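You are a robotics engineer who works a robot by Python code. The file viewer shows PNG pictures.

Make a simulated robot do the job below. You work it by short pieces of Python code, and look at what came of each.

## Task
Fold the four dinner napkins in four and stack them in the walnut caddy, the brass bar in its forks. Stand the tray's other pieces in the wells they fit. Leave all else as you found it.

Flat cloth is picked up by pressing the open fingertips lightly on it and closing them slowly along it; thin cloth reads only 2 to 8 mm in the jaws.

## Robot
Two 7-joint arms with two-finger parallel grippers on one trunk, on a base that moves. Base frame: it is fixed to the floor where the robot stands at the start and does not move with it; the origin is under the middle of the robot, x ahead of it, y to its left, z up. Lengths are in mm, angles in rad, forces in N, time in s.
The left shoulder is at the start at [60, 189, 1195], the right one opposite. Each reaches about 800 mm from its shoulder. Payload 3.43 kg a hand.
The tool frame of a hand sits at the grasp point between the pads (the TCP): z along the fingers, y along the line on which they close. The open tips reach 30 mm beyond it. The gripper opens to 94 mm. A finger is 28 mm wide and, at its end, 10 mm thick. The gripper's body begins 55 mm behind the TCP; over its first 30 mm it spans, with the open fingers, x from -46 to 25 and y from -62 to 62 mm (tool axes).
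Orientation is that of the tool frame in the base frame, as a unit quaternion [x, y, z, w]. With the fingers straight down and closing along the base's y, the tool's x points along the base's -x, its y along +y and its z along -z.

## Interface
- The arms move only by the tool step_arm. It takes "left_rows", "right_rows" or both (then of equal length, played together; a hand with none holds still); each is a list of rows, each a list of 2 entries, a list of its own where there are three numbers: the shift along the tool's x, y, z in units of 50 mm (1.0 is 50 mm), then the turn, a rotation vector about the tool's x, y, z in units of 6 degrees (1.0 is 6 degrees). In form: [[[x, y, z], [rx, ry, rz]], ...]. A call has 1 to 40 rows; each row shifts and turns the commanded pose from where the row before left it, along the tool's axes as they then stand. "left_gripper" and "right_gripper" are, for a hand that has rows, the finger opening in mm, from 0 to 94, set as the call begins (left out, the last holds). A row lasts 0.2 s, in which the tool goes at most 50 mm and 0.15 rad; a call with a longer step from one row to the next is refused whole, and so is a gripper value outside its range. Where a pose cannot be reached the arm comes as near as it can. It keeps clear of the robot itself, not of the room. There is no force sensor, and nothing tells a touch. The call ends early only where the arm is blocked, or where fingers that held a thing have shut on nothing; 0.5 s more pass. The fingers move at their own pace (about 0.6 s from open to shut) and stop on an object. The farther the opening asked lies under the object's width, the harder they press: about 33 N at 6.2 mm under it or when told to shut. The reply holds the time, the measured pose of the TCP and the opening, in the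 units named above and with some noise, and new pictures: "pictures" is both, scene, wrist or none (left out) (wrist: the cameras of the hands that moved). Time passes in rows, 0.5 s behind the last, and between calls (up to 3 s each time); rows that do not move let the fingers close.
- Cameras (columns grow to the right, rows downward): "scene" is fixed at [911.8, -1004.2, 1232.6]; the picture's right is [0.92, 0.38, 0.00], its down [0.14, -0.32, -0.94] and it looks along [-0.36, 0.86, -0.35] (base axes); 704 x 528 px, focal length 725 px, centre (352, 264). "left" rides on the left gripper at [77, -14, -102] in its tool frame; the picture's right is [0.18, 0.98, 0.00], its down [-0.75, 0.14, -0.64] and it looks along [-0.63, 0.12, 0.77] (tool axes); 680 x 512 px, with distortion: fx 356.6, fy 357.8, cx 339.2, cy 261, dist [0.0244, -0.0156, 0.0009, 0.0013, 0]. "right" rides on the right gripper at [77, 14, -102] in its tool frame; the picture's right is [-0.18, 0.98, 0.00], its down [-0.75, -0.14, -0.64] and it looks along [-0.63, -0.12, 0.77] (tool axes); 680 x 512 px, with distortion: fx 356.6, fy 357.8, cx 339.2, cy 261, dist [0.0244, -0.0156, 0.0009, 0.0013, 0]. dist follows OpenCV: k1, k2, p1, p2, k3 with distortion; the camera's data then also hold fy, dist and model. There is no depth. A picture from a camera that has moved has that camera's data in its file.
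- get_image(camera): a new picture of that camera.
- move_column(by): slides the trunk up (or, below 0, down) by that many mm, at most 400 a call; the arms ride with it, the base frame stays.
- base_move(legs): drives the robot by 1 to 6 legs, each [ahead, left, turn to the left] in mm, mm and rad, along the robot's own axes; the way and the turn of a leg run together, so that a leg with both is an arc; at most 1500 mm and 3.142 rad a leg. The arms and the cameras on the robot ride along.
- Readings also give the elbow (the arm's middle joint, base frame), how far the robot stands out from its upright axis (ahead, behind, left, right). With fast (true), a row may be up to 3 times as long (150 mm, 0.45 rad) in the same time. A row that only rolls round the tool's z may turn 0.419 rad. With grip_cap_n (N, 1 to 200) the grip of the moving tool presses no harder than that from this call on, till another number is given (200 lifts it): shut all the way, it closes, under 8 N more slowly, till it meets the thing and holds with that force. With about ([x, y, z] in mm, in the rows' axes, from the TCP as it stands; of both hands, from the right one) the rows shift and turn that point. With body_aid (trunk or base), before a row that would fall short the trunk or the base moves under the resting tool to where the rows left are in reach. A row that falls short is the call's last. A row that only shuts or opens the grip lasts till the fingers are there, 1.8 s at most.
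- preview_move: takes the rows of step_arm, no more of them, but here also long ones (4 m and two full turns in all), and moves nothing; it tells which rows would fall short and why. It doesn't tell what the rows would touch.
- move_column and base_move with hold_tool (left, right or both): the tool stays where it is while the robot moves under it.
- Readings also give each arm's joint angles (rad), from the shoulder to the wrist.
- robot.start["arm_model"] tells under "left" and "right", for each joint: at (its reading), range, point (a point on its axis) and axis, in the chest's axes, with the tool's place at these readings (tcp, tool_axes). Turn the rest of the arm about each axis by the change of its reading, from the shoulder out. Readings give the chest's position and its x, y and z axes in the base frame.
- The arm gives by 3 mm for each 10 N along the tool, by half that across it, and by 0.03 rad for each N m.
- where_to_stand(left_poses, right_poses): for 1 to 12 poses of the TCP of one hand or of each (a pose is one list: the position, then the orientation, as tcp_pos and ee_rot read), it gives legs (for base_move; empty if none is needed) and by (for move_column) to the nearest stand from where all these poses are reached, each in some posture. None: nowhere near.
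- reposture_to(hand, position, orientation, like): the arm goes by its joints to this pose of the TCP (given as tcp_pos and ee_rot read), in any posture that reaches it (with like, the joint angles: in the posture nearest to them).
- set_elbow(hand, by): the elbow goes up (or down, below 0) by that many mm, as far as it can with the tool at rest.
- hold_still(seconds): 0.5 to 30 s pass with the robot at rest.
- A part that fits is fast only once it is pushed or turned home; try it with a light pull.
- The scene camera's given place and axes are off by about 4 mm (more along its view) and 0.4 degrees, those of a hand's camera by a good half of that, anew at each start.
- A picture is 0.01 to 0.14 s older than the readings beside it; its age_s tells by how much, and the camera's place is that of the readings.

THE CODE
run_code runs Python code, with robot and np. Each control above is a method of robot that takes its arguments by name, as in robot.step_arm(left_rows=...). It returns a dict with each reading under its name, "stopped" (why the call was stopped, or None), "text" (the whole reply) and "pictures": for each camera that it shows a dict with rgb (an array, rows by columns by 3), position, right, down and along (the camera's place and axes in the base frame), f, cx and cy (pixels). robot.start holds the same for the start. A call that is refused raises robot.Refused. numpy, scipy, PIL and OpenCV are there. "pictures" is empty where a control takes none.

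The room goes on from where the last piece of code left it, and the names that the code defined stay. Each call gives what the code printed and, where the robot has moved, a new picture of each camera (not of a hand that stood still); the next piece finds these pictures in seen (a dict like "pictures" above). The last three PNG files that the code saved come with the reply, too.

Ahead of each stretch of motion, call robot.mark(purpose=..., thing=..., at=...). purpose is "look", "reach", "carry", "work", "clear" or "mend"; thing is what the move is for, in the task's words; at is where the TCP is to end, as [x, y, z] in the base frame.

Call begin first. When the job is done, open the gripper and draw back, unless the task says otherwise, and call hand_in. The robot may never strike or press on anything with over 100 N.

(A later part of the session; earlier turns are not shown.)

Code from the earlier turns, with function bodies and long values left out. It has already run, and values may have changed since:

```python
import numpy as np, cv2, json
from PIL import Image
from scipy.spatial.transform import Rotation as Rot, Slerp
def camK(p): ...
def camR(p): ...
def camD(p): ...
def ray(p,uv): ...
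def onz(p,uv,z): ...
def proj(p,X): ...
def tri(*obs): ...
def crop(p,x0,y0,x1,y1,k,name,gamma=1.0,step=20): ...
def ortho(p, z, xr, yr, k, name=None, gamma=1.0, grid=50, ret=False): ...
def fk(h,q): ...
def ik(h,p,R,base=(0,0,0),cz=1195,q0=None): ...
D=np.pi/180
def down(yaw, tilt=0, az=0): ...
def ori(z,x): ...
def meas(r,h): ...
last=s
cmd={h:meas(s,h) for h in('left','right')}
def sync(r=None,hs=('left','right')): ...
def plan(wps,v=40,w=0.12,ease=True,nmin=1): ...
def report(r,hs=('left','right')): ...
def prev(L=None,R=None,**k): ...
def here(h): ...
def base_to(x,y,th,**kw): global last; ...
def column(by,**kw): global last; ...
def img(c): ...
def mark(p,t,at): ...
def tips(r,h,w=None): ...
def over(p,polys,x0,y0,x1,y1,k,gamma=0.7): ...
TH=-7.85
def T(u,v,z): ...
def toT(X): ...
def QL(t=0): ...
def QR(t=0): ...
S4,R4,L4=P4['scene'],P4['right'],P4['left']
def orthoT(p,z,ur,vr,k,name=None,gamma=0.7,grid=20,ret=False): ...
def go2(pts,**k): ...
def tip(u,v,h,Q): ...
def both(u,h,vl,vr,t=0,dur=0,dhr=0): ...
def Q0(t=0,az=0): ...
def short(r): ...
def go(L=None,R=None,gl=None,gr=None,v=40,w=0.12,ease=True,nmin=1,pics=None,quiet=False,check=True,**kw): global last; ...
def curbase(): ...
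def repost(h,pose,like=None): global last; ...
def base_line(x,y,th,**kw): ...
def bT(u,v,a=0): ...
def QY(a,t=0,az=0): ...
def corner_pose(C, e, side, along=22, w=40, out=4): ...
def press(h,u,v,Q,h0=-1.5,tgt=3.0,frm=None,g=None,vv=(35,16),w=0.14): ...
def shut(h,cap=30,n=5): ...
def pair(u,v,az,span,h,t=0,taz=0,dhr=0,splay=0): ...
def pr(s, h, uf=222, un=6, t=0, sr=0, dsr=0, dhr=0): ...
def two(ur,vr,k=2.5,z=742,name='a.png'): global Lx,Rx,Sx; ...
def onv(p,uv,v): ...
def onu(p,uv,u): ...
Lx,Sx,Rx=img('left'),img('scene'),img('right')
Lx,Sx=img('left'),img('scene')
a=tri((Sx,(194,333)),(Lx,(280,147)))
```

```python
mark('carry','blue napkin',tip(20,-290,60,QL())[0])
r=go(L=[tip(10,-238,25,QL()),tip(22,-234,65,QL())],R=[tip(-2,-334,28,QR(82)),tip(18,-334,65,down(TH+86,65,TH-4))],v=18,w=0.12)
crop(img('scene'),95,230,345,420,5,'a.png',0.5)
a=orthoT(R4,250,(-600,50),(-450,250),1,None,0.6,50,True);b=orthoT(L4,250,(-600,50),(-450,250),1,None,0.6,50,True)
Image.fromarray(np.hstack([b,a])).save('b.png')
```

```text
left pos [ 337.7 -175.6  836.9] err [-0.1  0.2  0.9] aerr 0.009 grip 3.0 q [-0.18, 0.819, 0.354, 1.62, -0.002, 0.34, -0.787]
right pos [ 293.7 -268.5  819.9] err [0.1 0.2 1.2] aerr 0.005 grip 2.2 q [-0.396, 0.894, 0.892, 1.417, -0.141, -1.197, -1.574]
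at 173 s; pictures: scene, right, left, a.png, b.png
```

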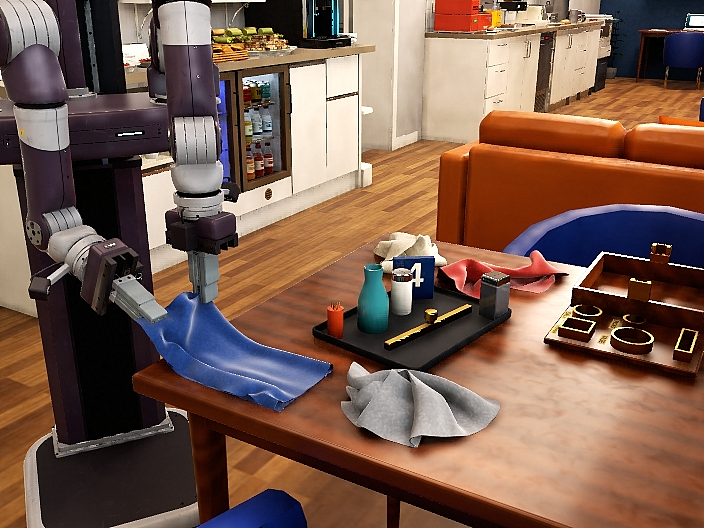

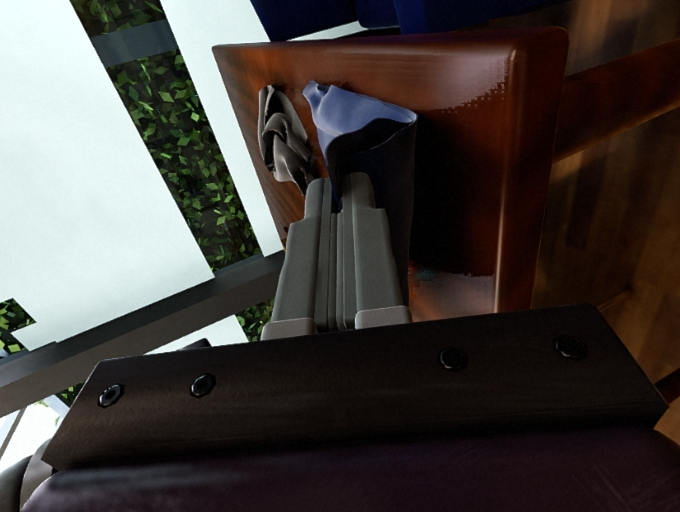

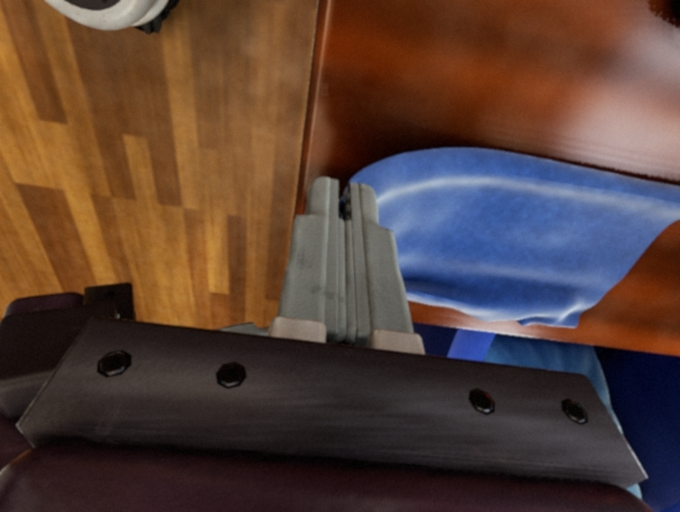

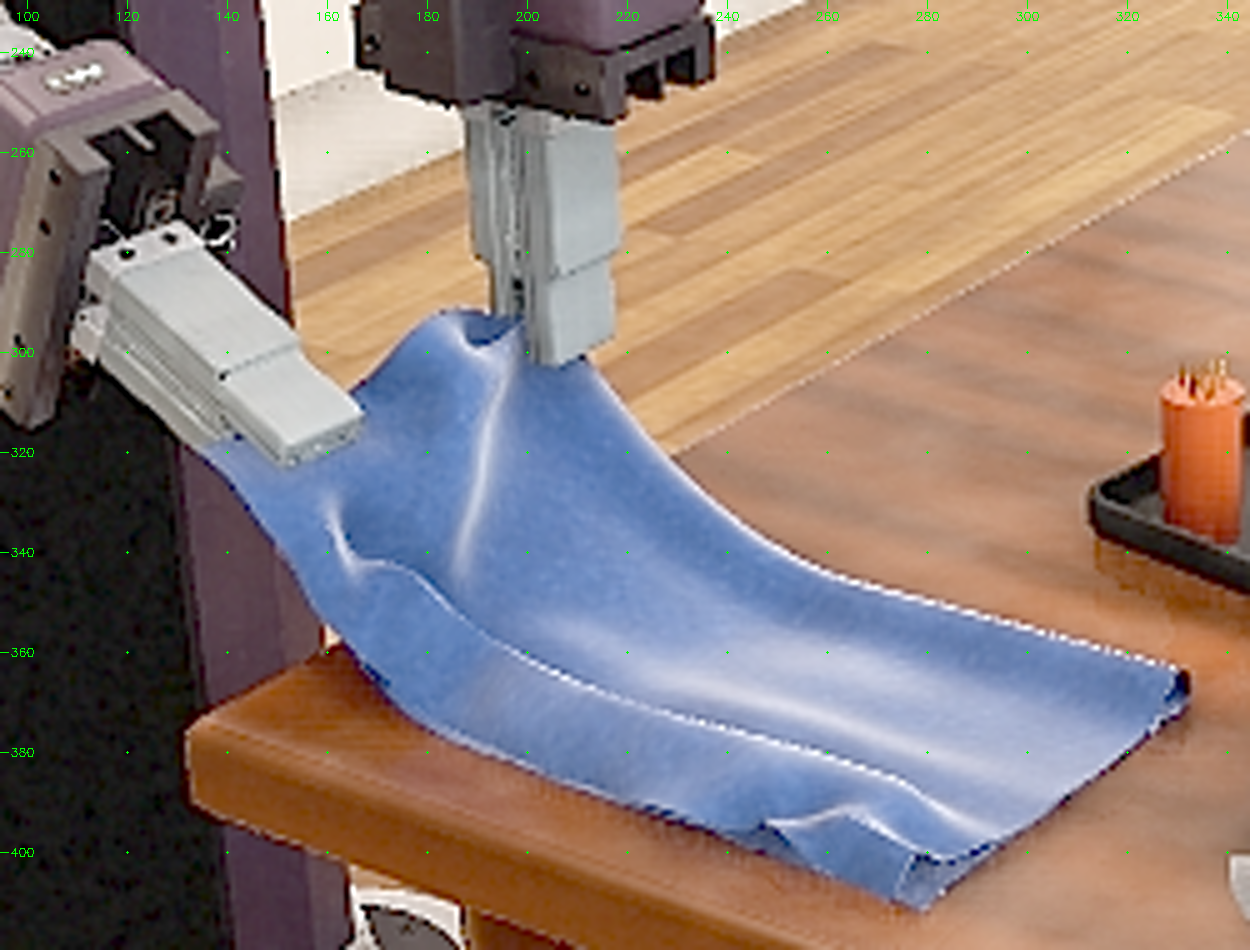

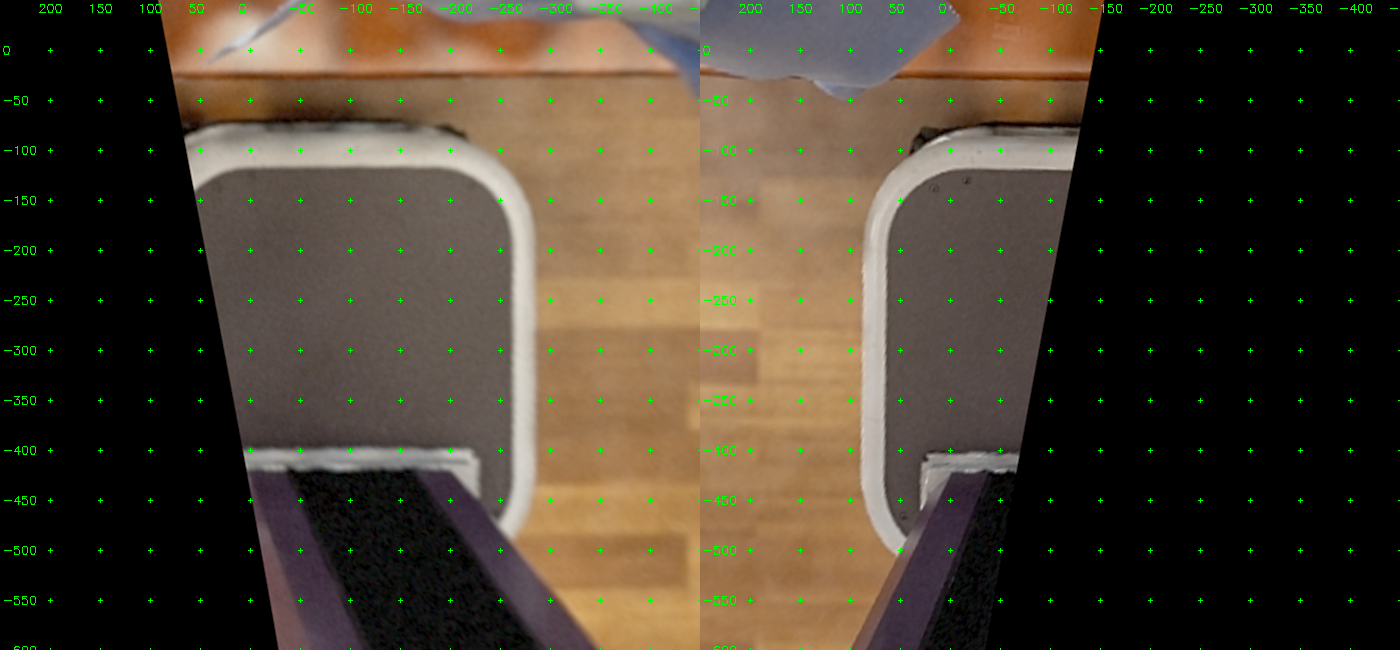

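```python
def QS(sg,t,sp,az=0):
    # sg=+1 left hand, -1 right; tips tilted forward by t, and inward by sp; the pair turned by az
    return Rot.from_euler('z',az*D)*((QL(t) if sg>0 else QR(t))*Rot.from_euler('y',-sp*D))
def bay(u,v,h,t,span=98,sp=13,az=0,dur=0,dhr=0,spr=None):
    d=np.array([-np.sin(az*D),np.cos(az*D)])*span/2
    return tip(u+d[0],v+d[1],h,QS(1,t,sp,az)),tip(u-d[0]+dur,v-d[1],h+dhr,QS(-1,t,sp if spr is None else spr,az))
for bb,cz in [((55,55,8),1147),((55,55,8),1200),((60,75,0),1200),((20,55,8),1200)]:
    b=bT(*bb);print(bb,cz)
    for p in [bay(440,235,330,15),bay(540,235,240,15),bay(650,235,145,22),bay(655,235,110,22),bay(540,235,25,10)]:
        l=ik('left',*p[0],b,cz);r_=ik('right',*p[1],b,cz);print('  ',l[0],l[1][4:],r_[0],r_[1][4:])
```

```text
(55, 55, 8) 1147
   0.0 [0.44, 0.73, -2.2] 0.0 [-0.06, 0.53, -0.74]
   0.0 [0.49, 0.62, -2.19] 0.0 [0.07, 0.41, -1.02]
   0.0 [-2.42, -0.45, 0.73] 0.0 [0.02, 0.29, -1.09]
   0.0 [-2.37, -0.42, 0.67] 0.0 [0.03, 0.26, -1.1]
   0.0 [-2.21, -0.32, 0.45] 0.0 [0.41, 0.22, -1.36]
(55, 55, 8) 1200
   0.0 [0.52, 0.62, -2.29] 0.0 [-0.08, 0.36, -0.72]
   0.0 [-2.44, -0.43, 0.7] 0.0 [0.1, 0.28, -1.05]
   0.0 [-2.3, -0.39, 0.6] 0.0 [0.02, 0.22, -1.09]
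   0.0 [-2.26, -0.38, 0.56] 0.0 [0.03, 0.2, -1.11]
   0.0 [-2.1, -0.3, 0.34] 0.0 [0.44, 0.2, -1.4]
(60, 75, 0) 1200
   0.0 [-2.46, -0.46, 0.67] 0.0 [-0.02, 0.37, -0.83]
   0.0 [-2.28, -0.36, 0.54] 0.0 [0.15, 0.32, -1.13]
   0.0 [-2.03, -0.32, 0.32] 0.0 [0.08, 0.27, -1.18]
   0.0 [-1.95, -0.31, 0.24] 0.0 [0.09, 0.26, -1.2]
   0.0 [-1.69, -0.26, -0.07] 0.0 [0.44, 0.23, -1.44]
(20, 55, 8) 1200
   0.0 [0.5, 0.63, -2.24] 0.0 [-0.01, 0.4, -0.84]
   0.0 [0.51, 0.59, -2.21] 0.0 [0.13, 0.36, -1.11]
   0.0 [-2.5, -0.49, 0.83] 0.0 [0.06, 0.34, -1.16]
   0.0 [-2.49, -0.49, 0.82] 0.0 [0.06, 0.33, -1.17]
   0.0 [-2.39, -0.38, 0.66] 0.0 [0.39, 0.26, -1.38]
at 173 s; pictures: none, as the robot has not moved
```

```python
pts=[bay(45,-284,130,20,sp=14,az=-9,spr=0),bay(60,-280,210,0,sp=24,az=-9,spr=0),bay(40,-255,290,8,sp=18,az=-25,spr=8),bay(8,-205,345,15,az=-43)]
pts[0]=(tip(*toT(pts[0][0][0]+pts[0][0][1].apply([0,0,30]))[:2],130,QS(1,0,14,-9)),tip(38,-332,130,QS(-1,35,0,-9)))
b,cz=curbase()
for p in pts: print(ik('left',*p[0],b,cz),ik('right',*p[1],b,cz))
mark('carry','blue napkin',T(8,-205,1115))
r=go2(pts,v=30,w=0.12)
crop(img('scene'),130,60,360,340,4,'a.png',0.5)
```

```text
(0.0, [0.0, 0.46, 0.75, 1.4, 0.49, 0.47, -1.55]) (0.0, [-0.48, 0.76, 0.32, 1.71, 0.05, -0.27, -1.6])
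(0.0, [0.12, 0.28, 0.74, 1.44, 0.68, 0.65, -1.78]) (11.3, [-0.48, 1.06, -0.22, 1.32, 0.0, 0.93, -1.54])
(0.0, [0.11, 0.18, 0.47, 1.66, 0.47, 0.72, -1.86]) (0.0, [-0.49, 0.61, 0.05, 1.49, 0.13, 0.82, -1.35])
(0.0, [0.17, -0.01, 0.4, 1.81, 0.42, 0.8, -2.18]) (0.0, [-0.66, 0.29, 0.09, 1.81, -0.04, 0.61, -0.77])
left pos [ 365.1 -104.4 1115.4] err [-1.3 -0.3  1.2] aerr 0.007 grip 3.0 q [0.157, 0.016, 0.335, 1.861, 0.417, 0.791, -2.182]
right pos [ 278.3 -174.1 1110.8] err [-1.6  0.4 -3.4] aerr 0.018 grip 2.2 q [-0.663, 0.215, 0.199, 1.785, -0.059, 0.583, -0.749]
at 178 s; pictures: scene, right, left, a.png
```

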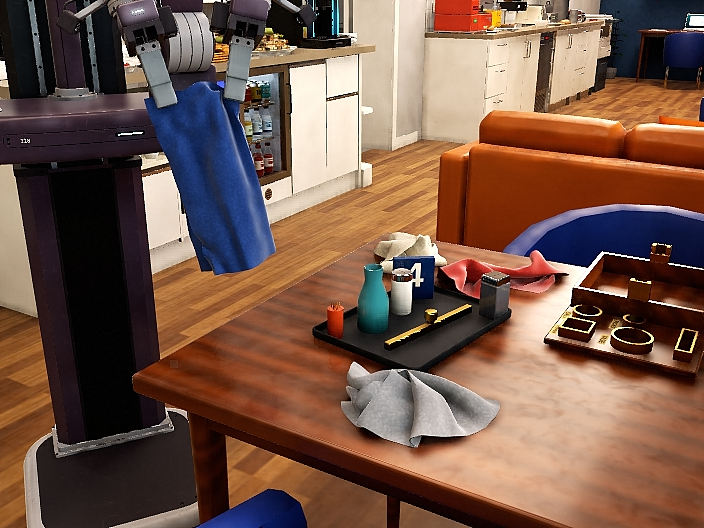

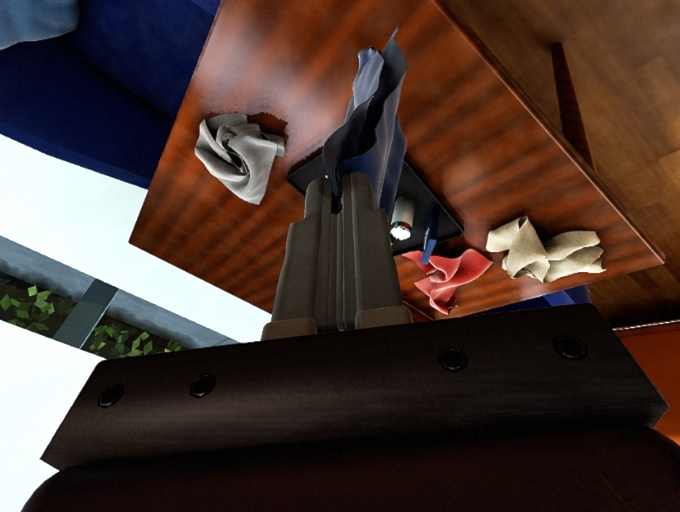

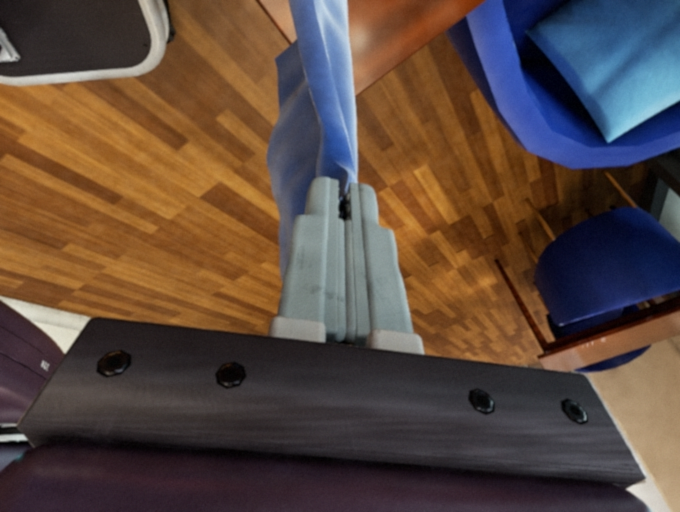

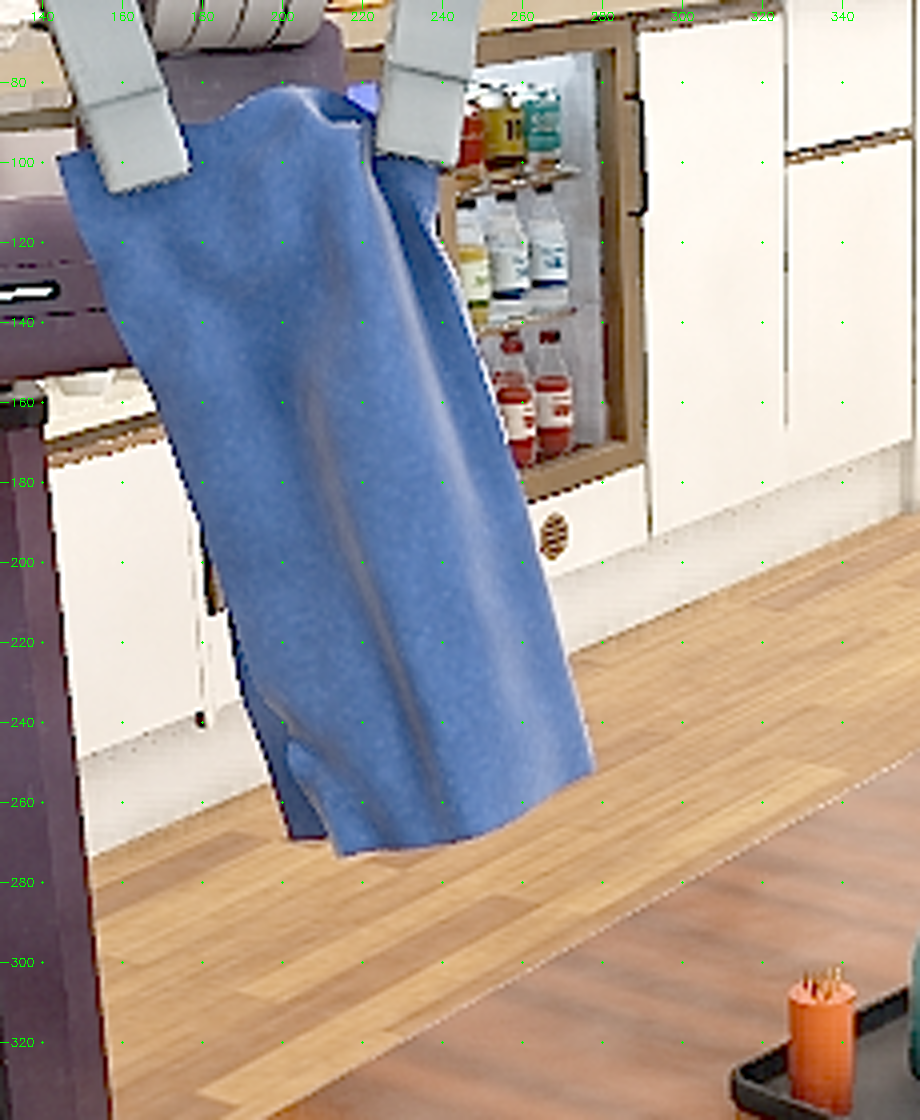

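```python
def base_path(pts,**kw):
    global last
    bx,by,bt=last['robot x, y, heading']; legs=[]
    for x,y,th in pts:
        dth=th-bt; d=Rot.from_euler('z',-bt).apply([x-bx,y-by,0])[:2]
        if abs(dth)>1e-3: d=np.linalg.solve(np.array([[np.sin(dth),-(1-np.cos(dth))],[1-np.cos(dth),np.sin(dth)]])/dth,d)
        legs.append([float(d[0]),float(d[1]),float(dth)]); bx,by,bt=x,y,th
    old={h:meas(last,h) for h in cmd}; oc=dict(cmd)
    last=r=robot.base_move(legs=legs,**kw); sync(r)
    p=r['robot x, y, heading']; print('base',toT([p[0],p[1],0])[:2],round(p[2]/D-TH,1),r['stopped'],'L',toT(cmd['left'][0]),'R',toT(cmd['right'][0])); return r
mark('carry','blue napkin',T(440,215,1110))
r=go2([bay(8,-205,332,15,az=-43,span=96,dhr=18)],v=12)
base_path([bT(-340,28,8),bT(20,30,8)])
```

```text
left pos [ 363.8 -104.4 1102.5] err [-1.8  0.3  1.3] aerr 0.005 grip 3.0 q [0.155, 0.024, 0.358, 1.873, 0.438, 0.75, -2.208]
right pos [ 278.9 -173.2 1114.7] err [-1.8  0.7 -4.5] aerr 0.018 grip 2.2 q [-0.665, 0.213, 0.194, 1.78, -0.061, 0.597, -0.747]
base [17.7 40.9] 9.1 None L [ 408.9  289.5 1103.7] R [ 409.8  179.6 1116.9]
at 183 s; pictures: scene, right, left
```

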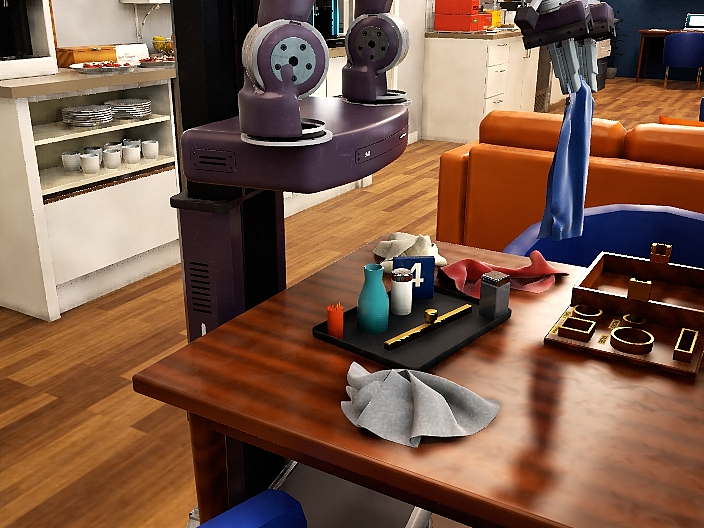

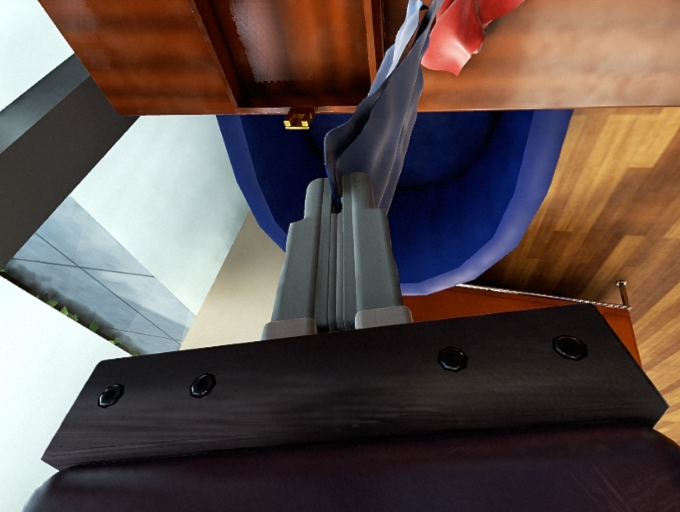

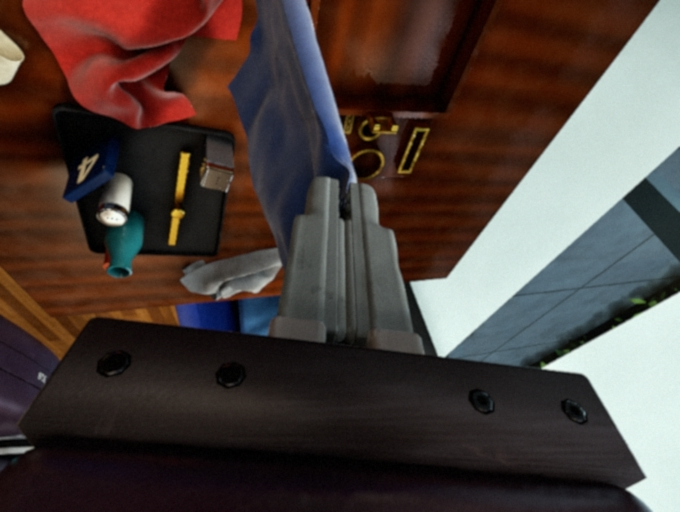

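```python
Sc,Rc,Lc=img('scene'),img('right'),img('left')
crop(Lc,300,0,520,200,5,'a.png',0.45)
crop(Rc,160,0,440,150,5,'b.png',0.45)
a=orthoT(Rc,790,(420,740),(-20,380),2,None,0.5,20,True);b=orthoT(Lc,790,(420,740),(-20,380),2,None,0.5,20,True)
Image.fromarray(np.hstack([b,a])).save('c.png')
```

```text
at 185 s; pictures: a.png, b.png, c.png
```

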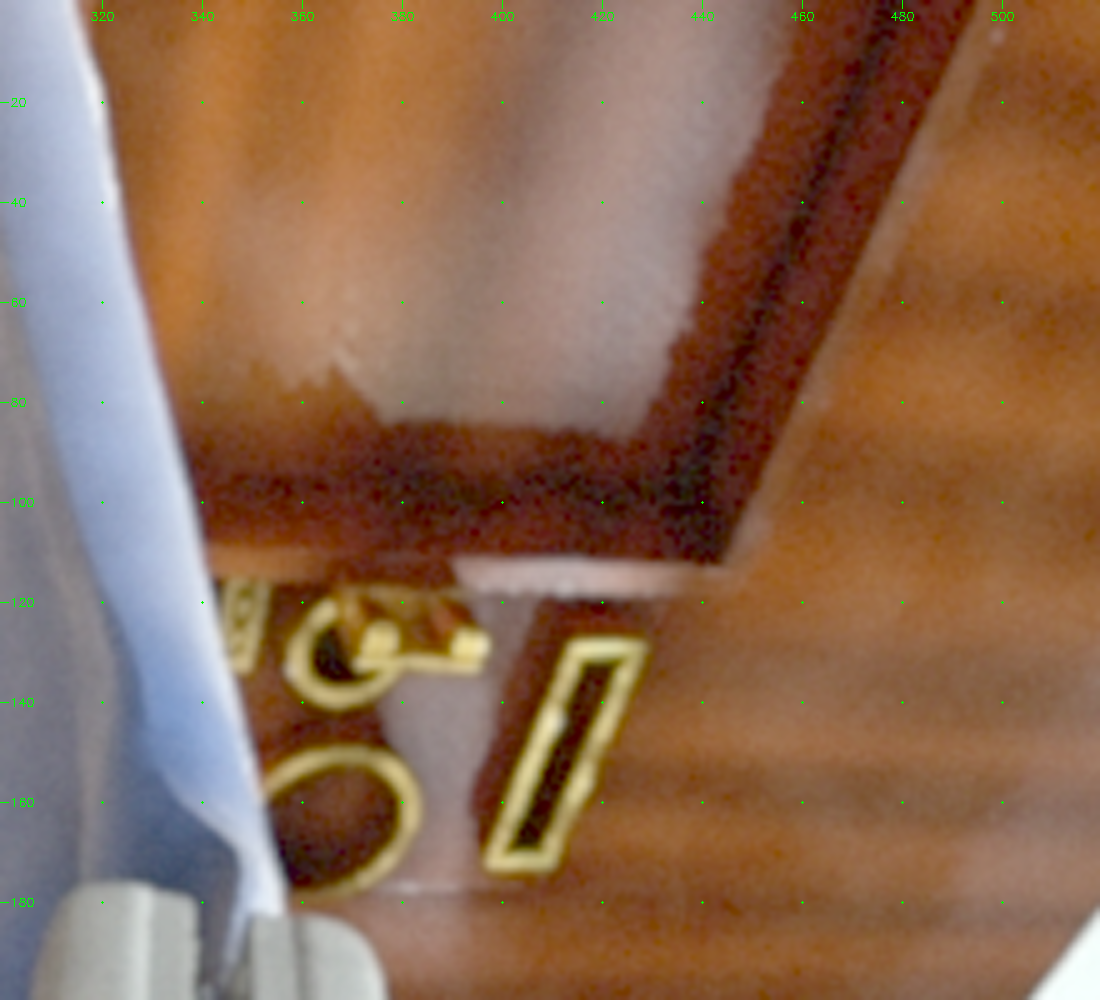

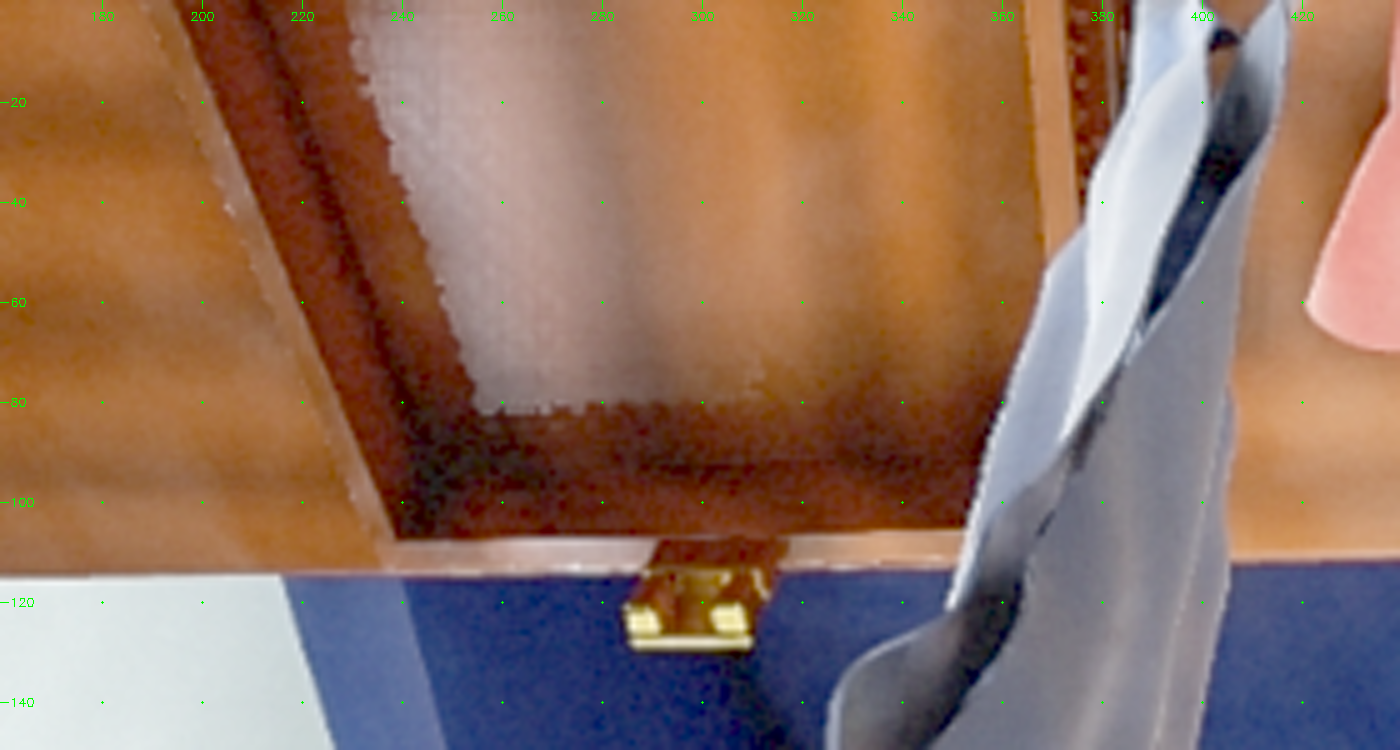

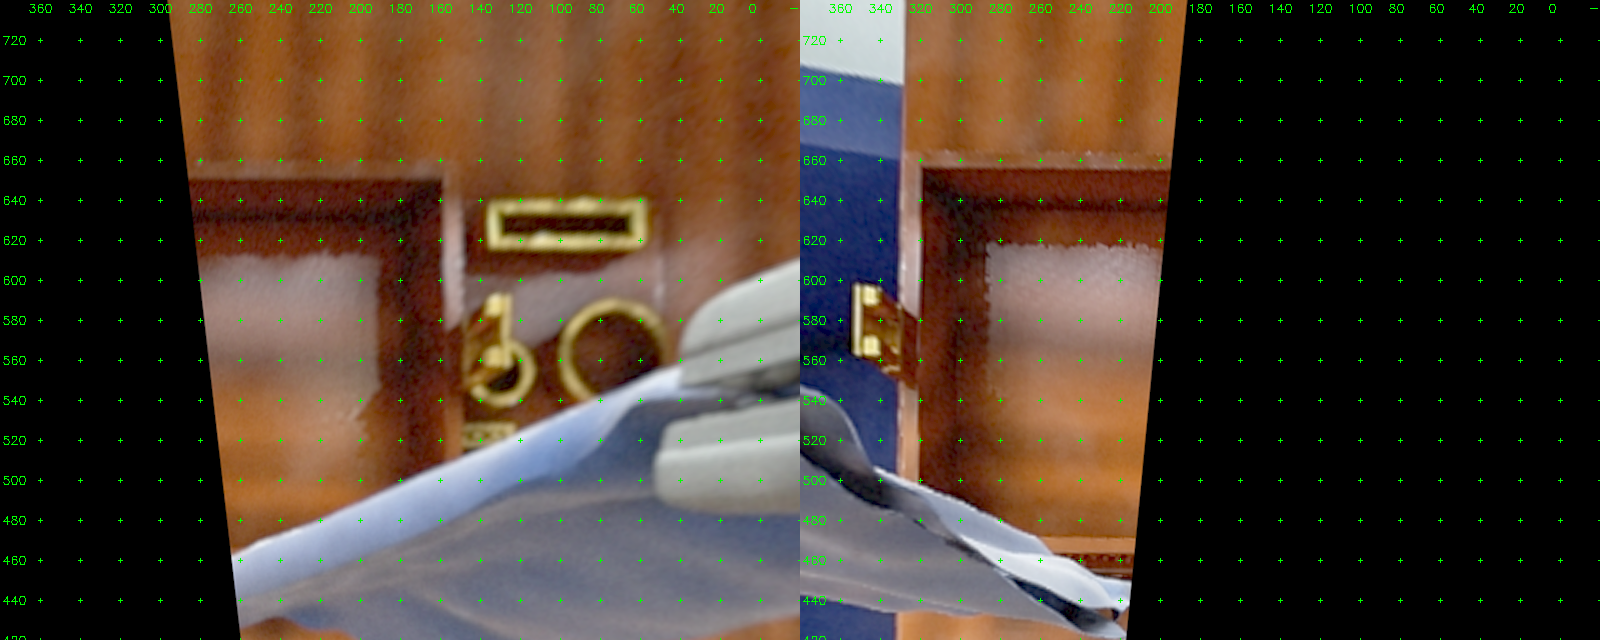

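```python
print(onv(Sc,(562,238),235)-[0,0,741])
KB=dict(span=96,dhr=18)
mark('work','blue napkin',T(630,240,905))
r=go2([bay(445,240,290,15,**KB),bay(468,240,258,15,**KB),bay(545,240,238,17,**KB),bay(632,240,140,20,**KB)],v=20)
two((440,700),(120,360),z=752)
crop(Sx,540,150,704,340,5,'b.png',0.6)
```

```text
[413.  235.   91.7]
left pos [1007.2  265.6  907.3] err [ 2.8 -0.4 -1.2] aerr 0.006 grip 3.0 q [0.051, 0.97, 0.3, 1.026, 0.525, 0.616, -2.218]
right pos [991.6 157.5 924.3] err [ 2.1 -0.1 -2.2] aerr 0.004 grip 2.2 q [-0.4, 1.021, 0.162, 1.073, 0.035, 0.473, -1.087]
at 189 s; pictures: scene, right, left, a.png, b.png
```

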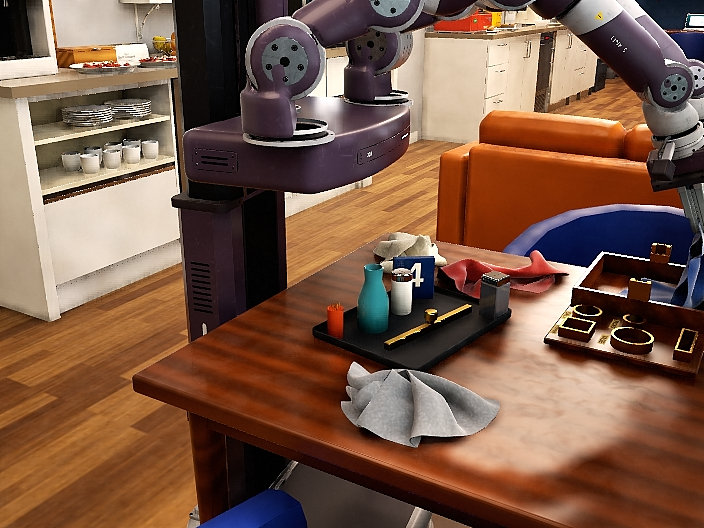

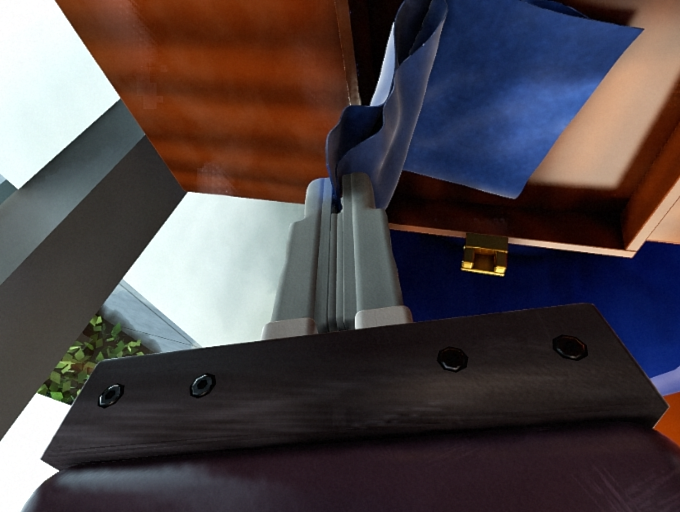

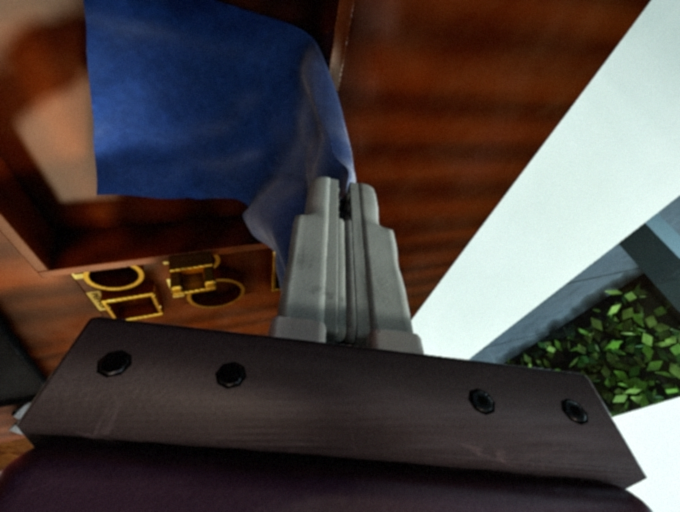

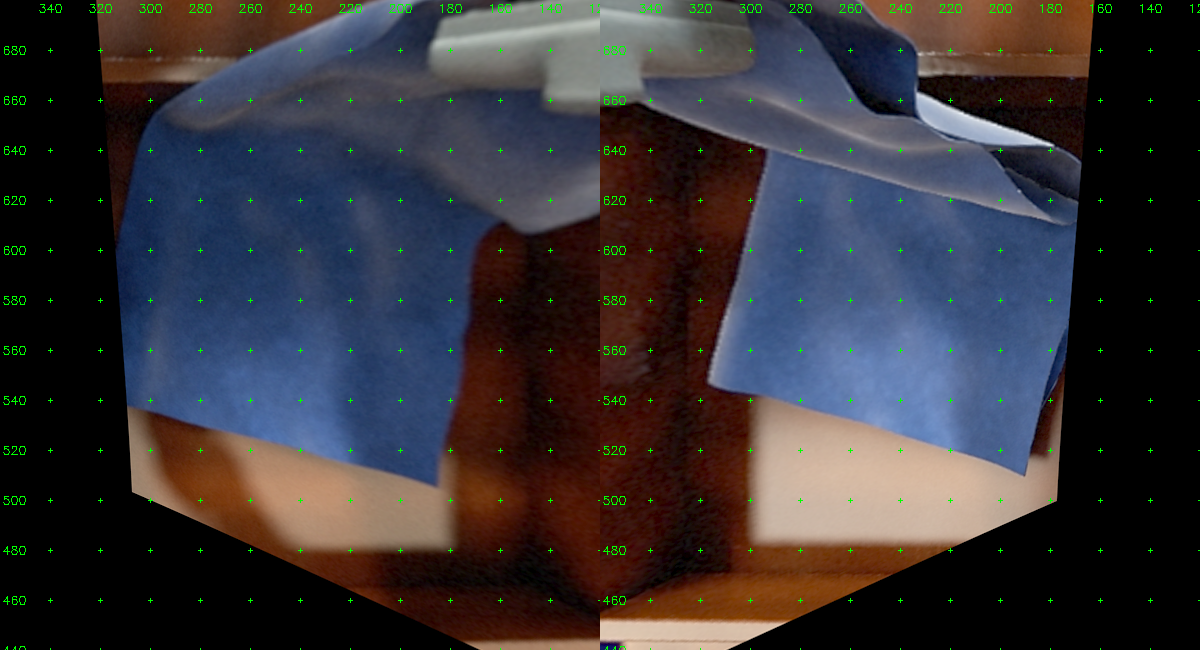

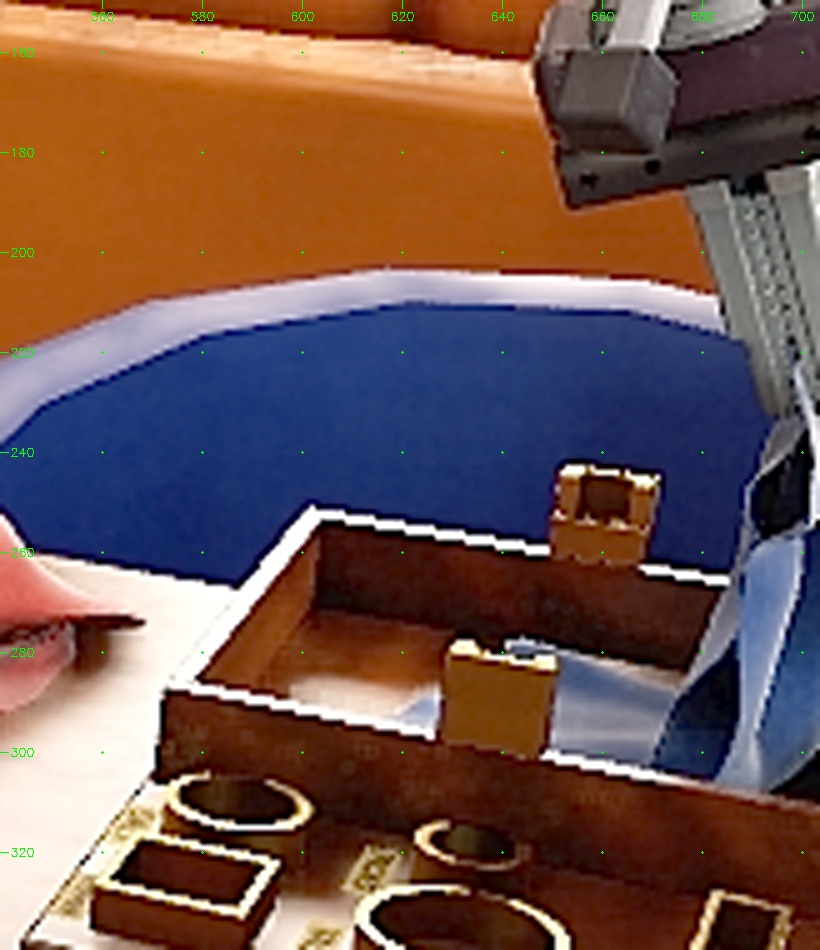

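```python
mark('work','blue napkin',T(615,238,885))
r=go2([bay(565,240,200,17,az=7,**KB),bay(525,236,212,15,az=13,**KB),bay(570,238,168,17,az=13,**KB),bay(618,238,122,20,az=12,**KB)],v=18)
two((440,700),(120,360),z=752)
```

```text
left pos [981.  264.  889.5] err [ 2.2 -0.2 -1. ] aerr 0.001 grip 3.0 q [0.024, 0.848, 0.431, 1.169, 0.586, 0.398, -2.091]
right pos [989.4 155.4 907.2] err [ 2.7  0.4 -1.3] aerr 0.006 grip 2.2 q [-0.365, 1.047, 0.194, 1.033, 0.246, 0.485, -1.497]
at 193 s; pictures: scene, right, left, a.png
```

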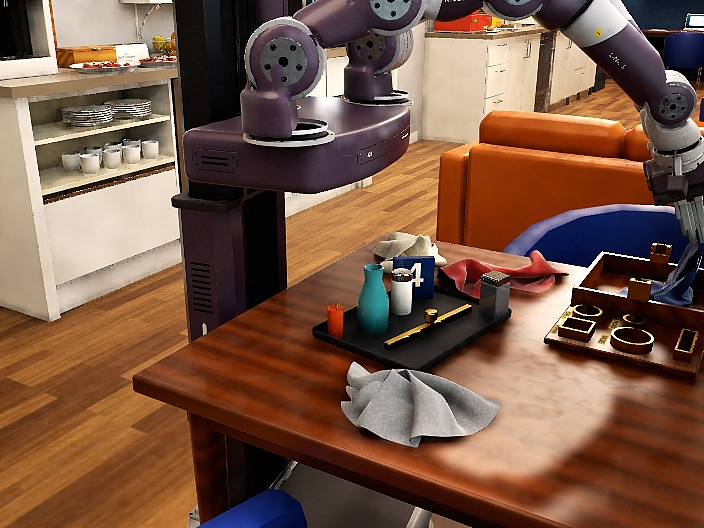

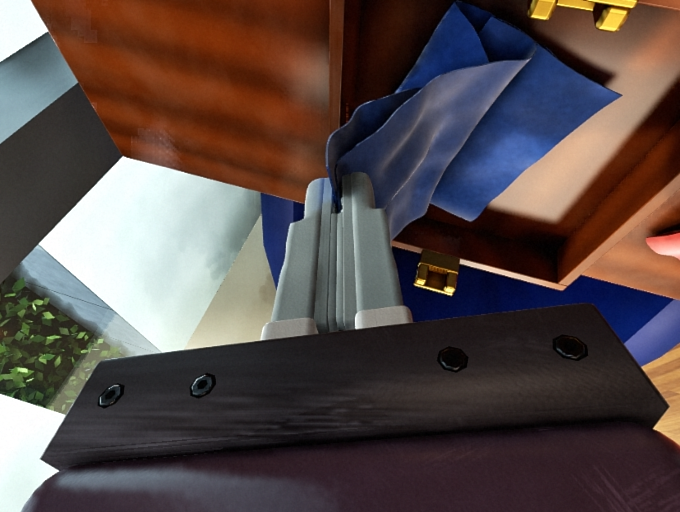

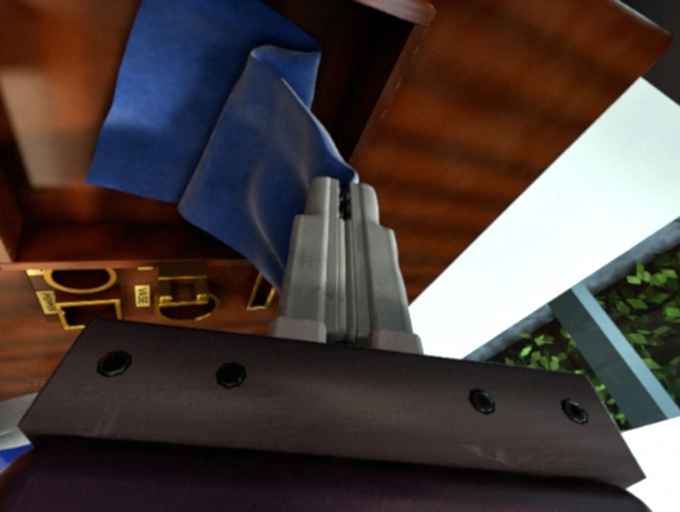

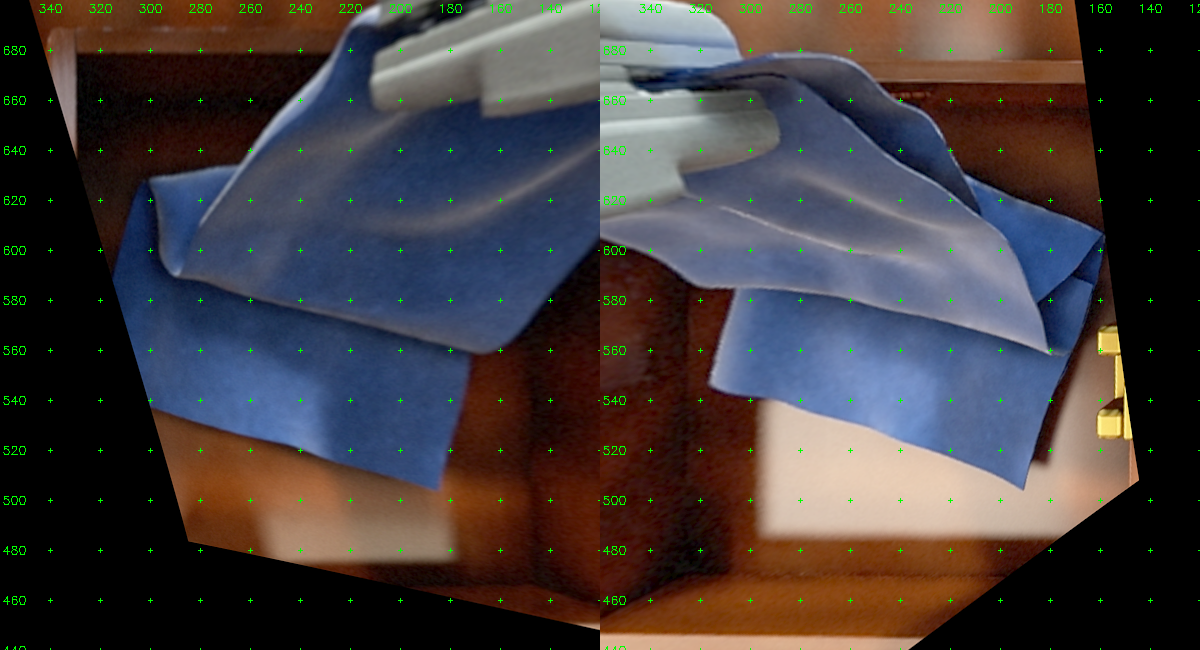

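```python
mark('mend','blue napkin',T(492,238,1020))
r=go2([bay(575,238,200,17,az=12,**KB),bay(525,236,262,15,az=13,**KB),bay(492,234,262,13,az=13,**KB),bay(495,234,236,13,az=13,**KB)],v=[25,25,16,12])
two((440,700),(120,360),z=752)
crop(Sx,520,100,704,340,4,'b.png',0.6)
```

```text
left pos [ 861.2  277.1 1004.5] err [ 2.3 -0.  -1. ] aerr 0.002 grip 3.0 q [0.07, 0.302, 0.49, 1.653, 0.473, 0.513, -1.988]
right pos [ 870.4  167.7 1021.5] err [ 1.7 -0.4 -2. ] aerr 0.003 grip 2.2 q [-0.471, 0.534, 0.276, 1.477, 0.23, 0.569, -1.374]
at 196 s; pictures: scene, right, left, a.png, b.png
```

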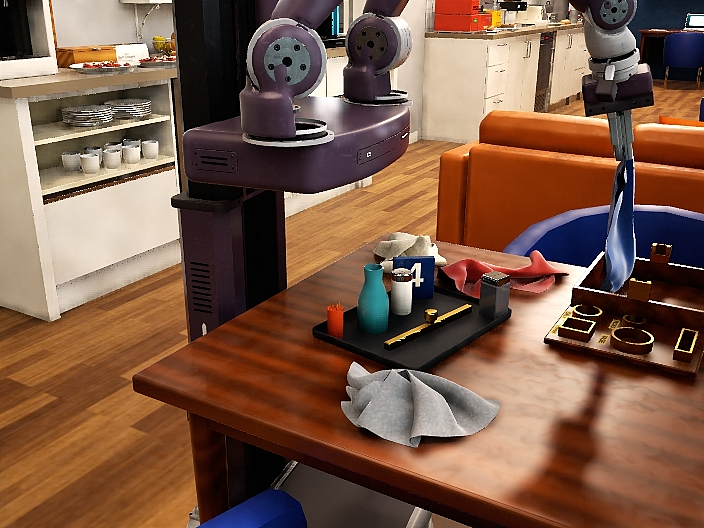

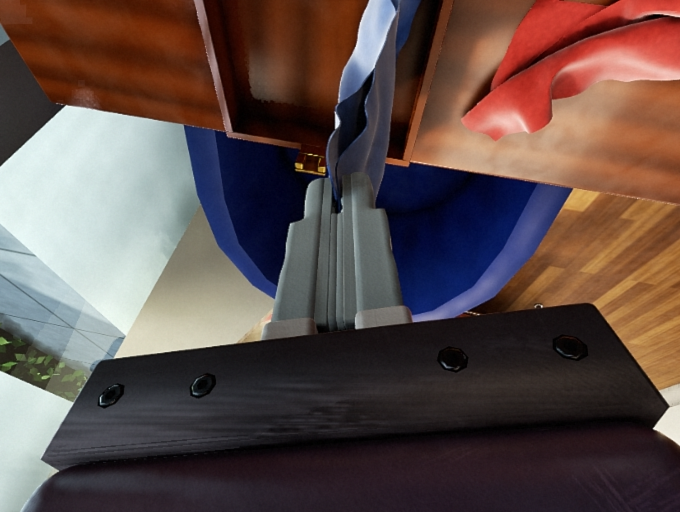

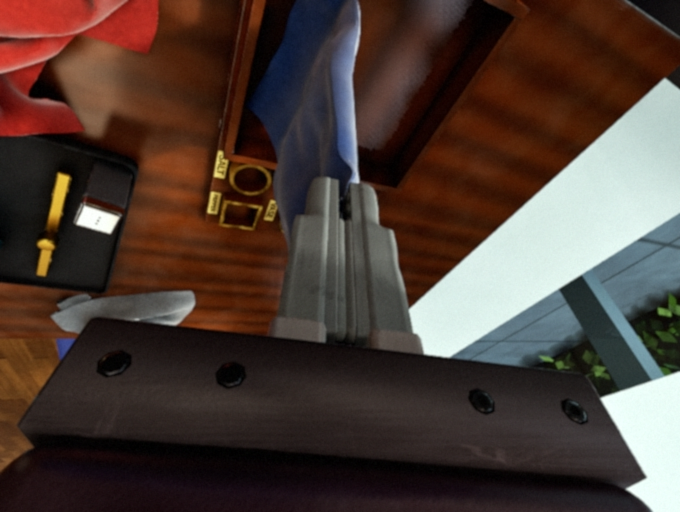

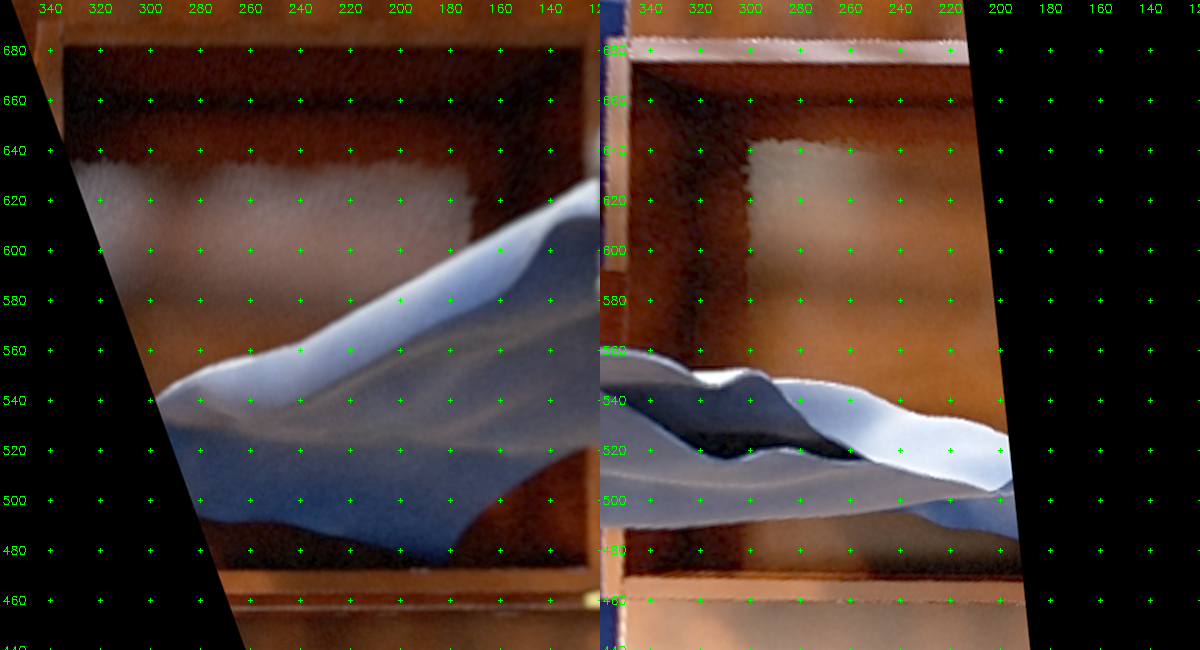

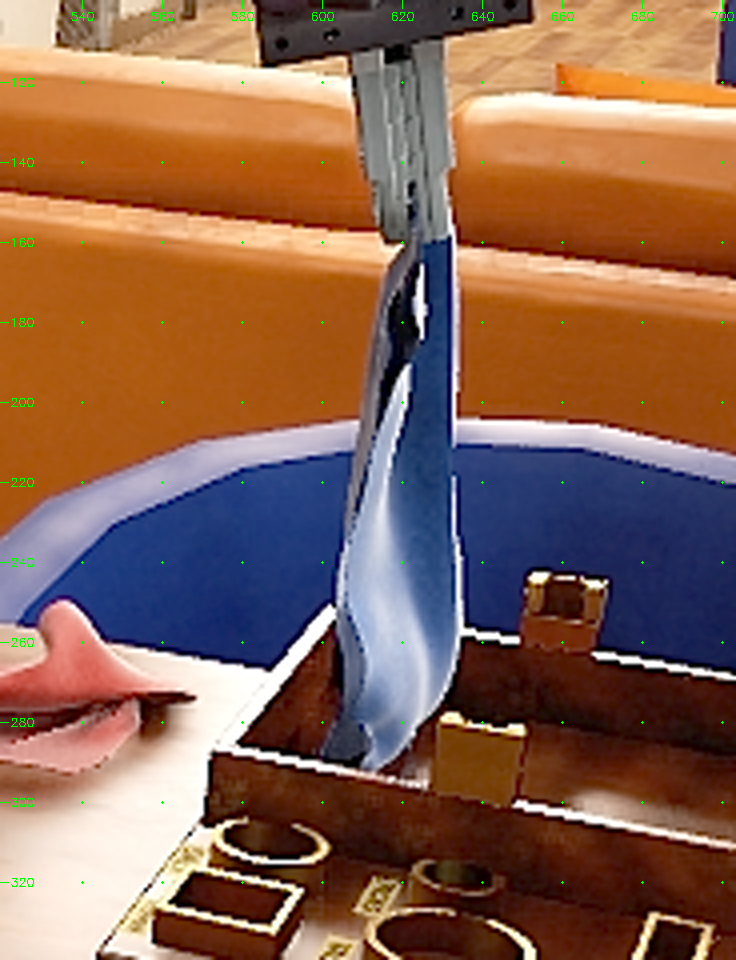

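```python
mark('work','blue napkin',T(640,238,890))
r=go2([bay(550,236,208,15,az=13,**KB),bay(605,238,158,18,az=11,**KB),bay(640,240,118,20,az=9,**KB)],v=18)
two((440,700),(120,360),z=752)
```

```text
left pos [1006.   264.1  885.6] err [ 2.3  0.2 -0.9] aerr 0.005 grip 3.0 q [0.03, 0.956, 0.38, 1.021, 0.515, 0.496, -2.061]
right pos [1008.2  154.3  902.6] err [ 2.3 -0.1 -1.9] aerr 0.009 grip 2.2 q [-0.358, 1.126, 0.166, 0.918, 0.185, 0.539, -1.4]
at 199 s; pictures: scene, right, left, a.png
```

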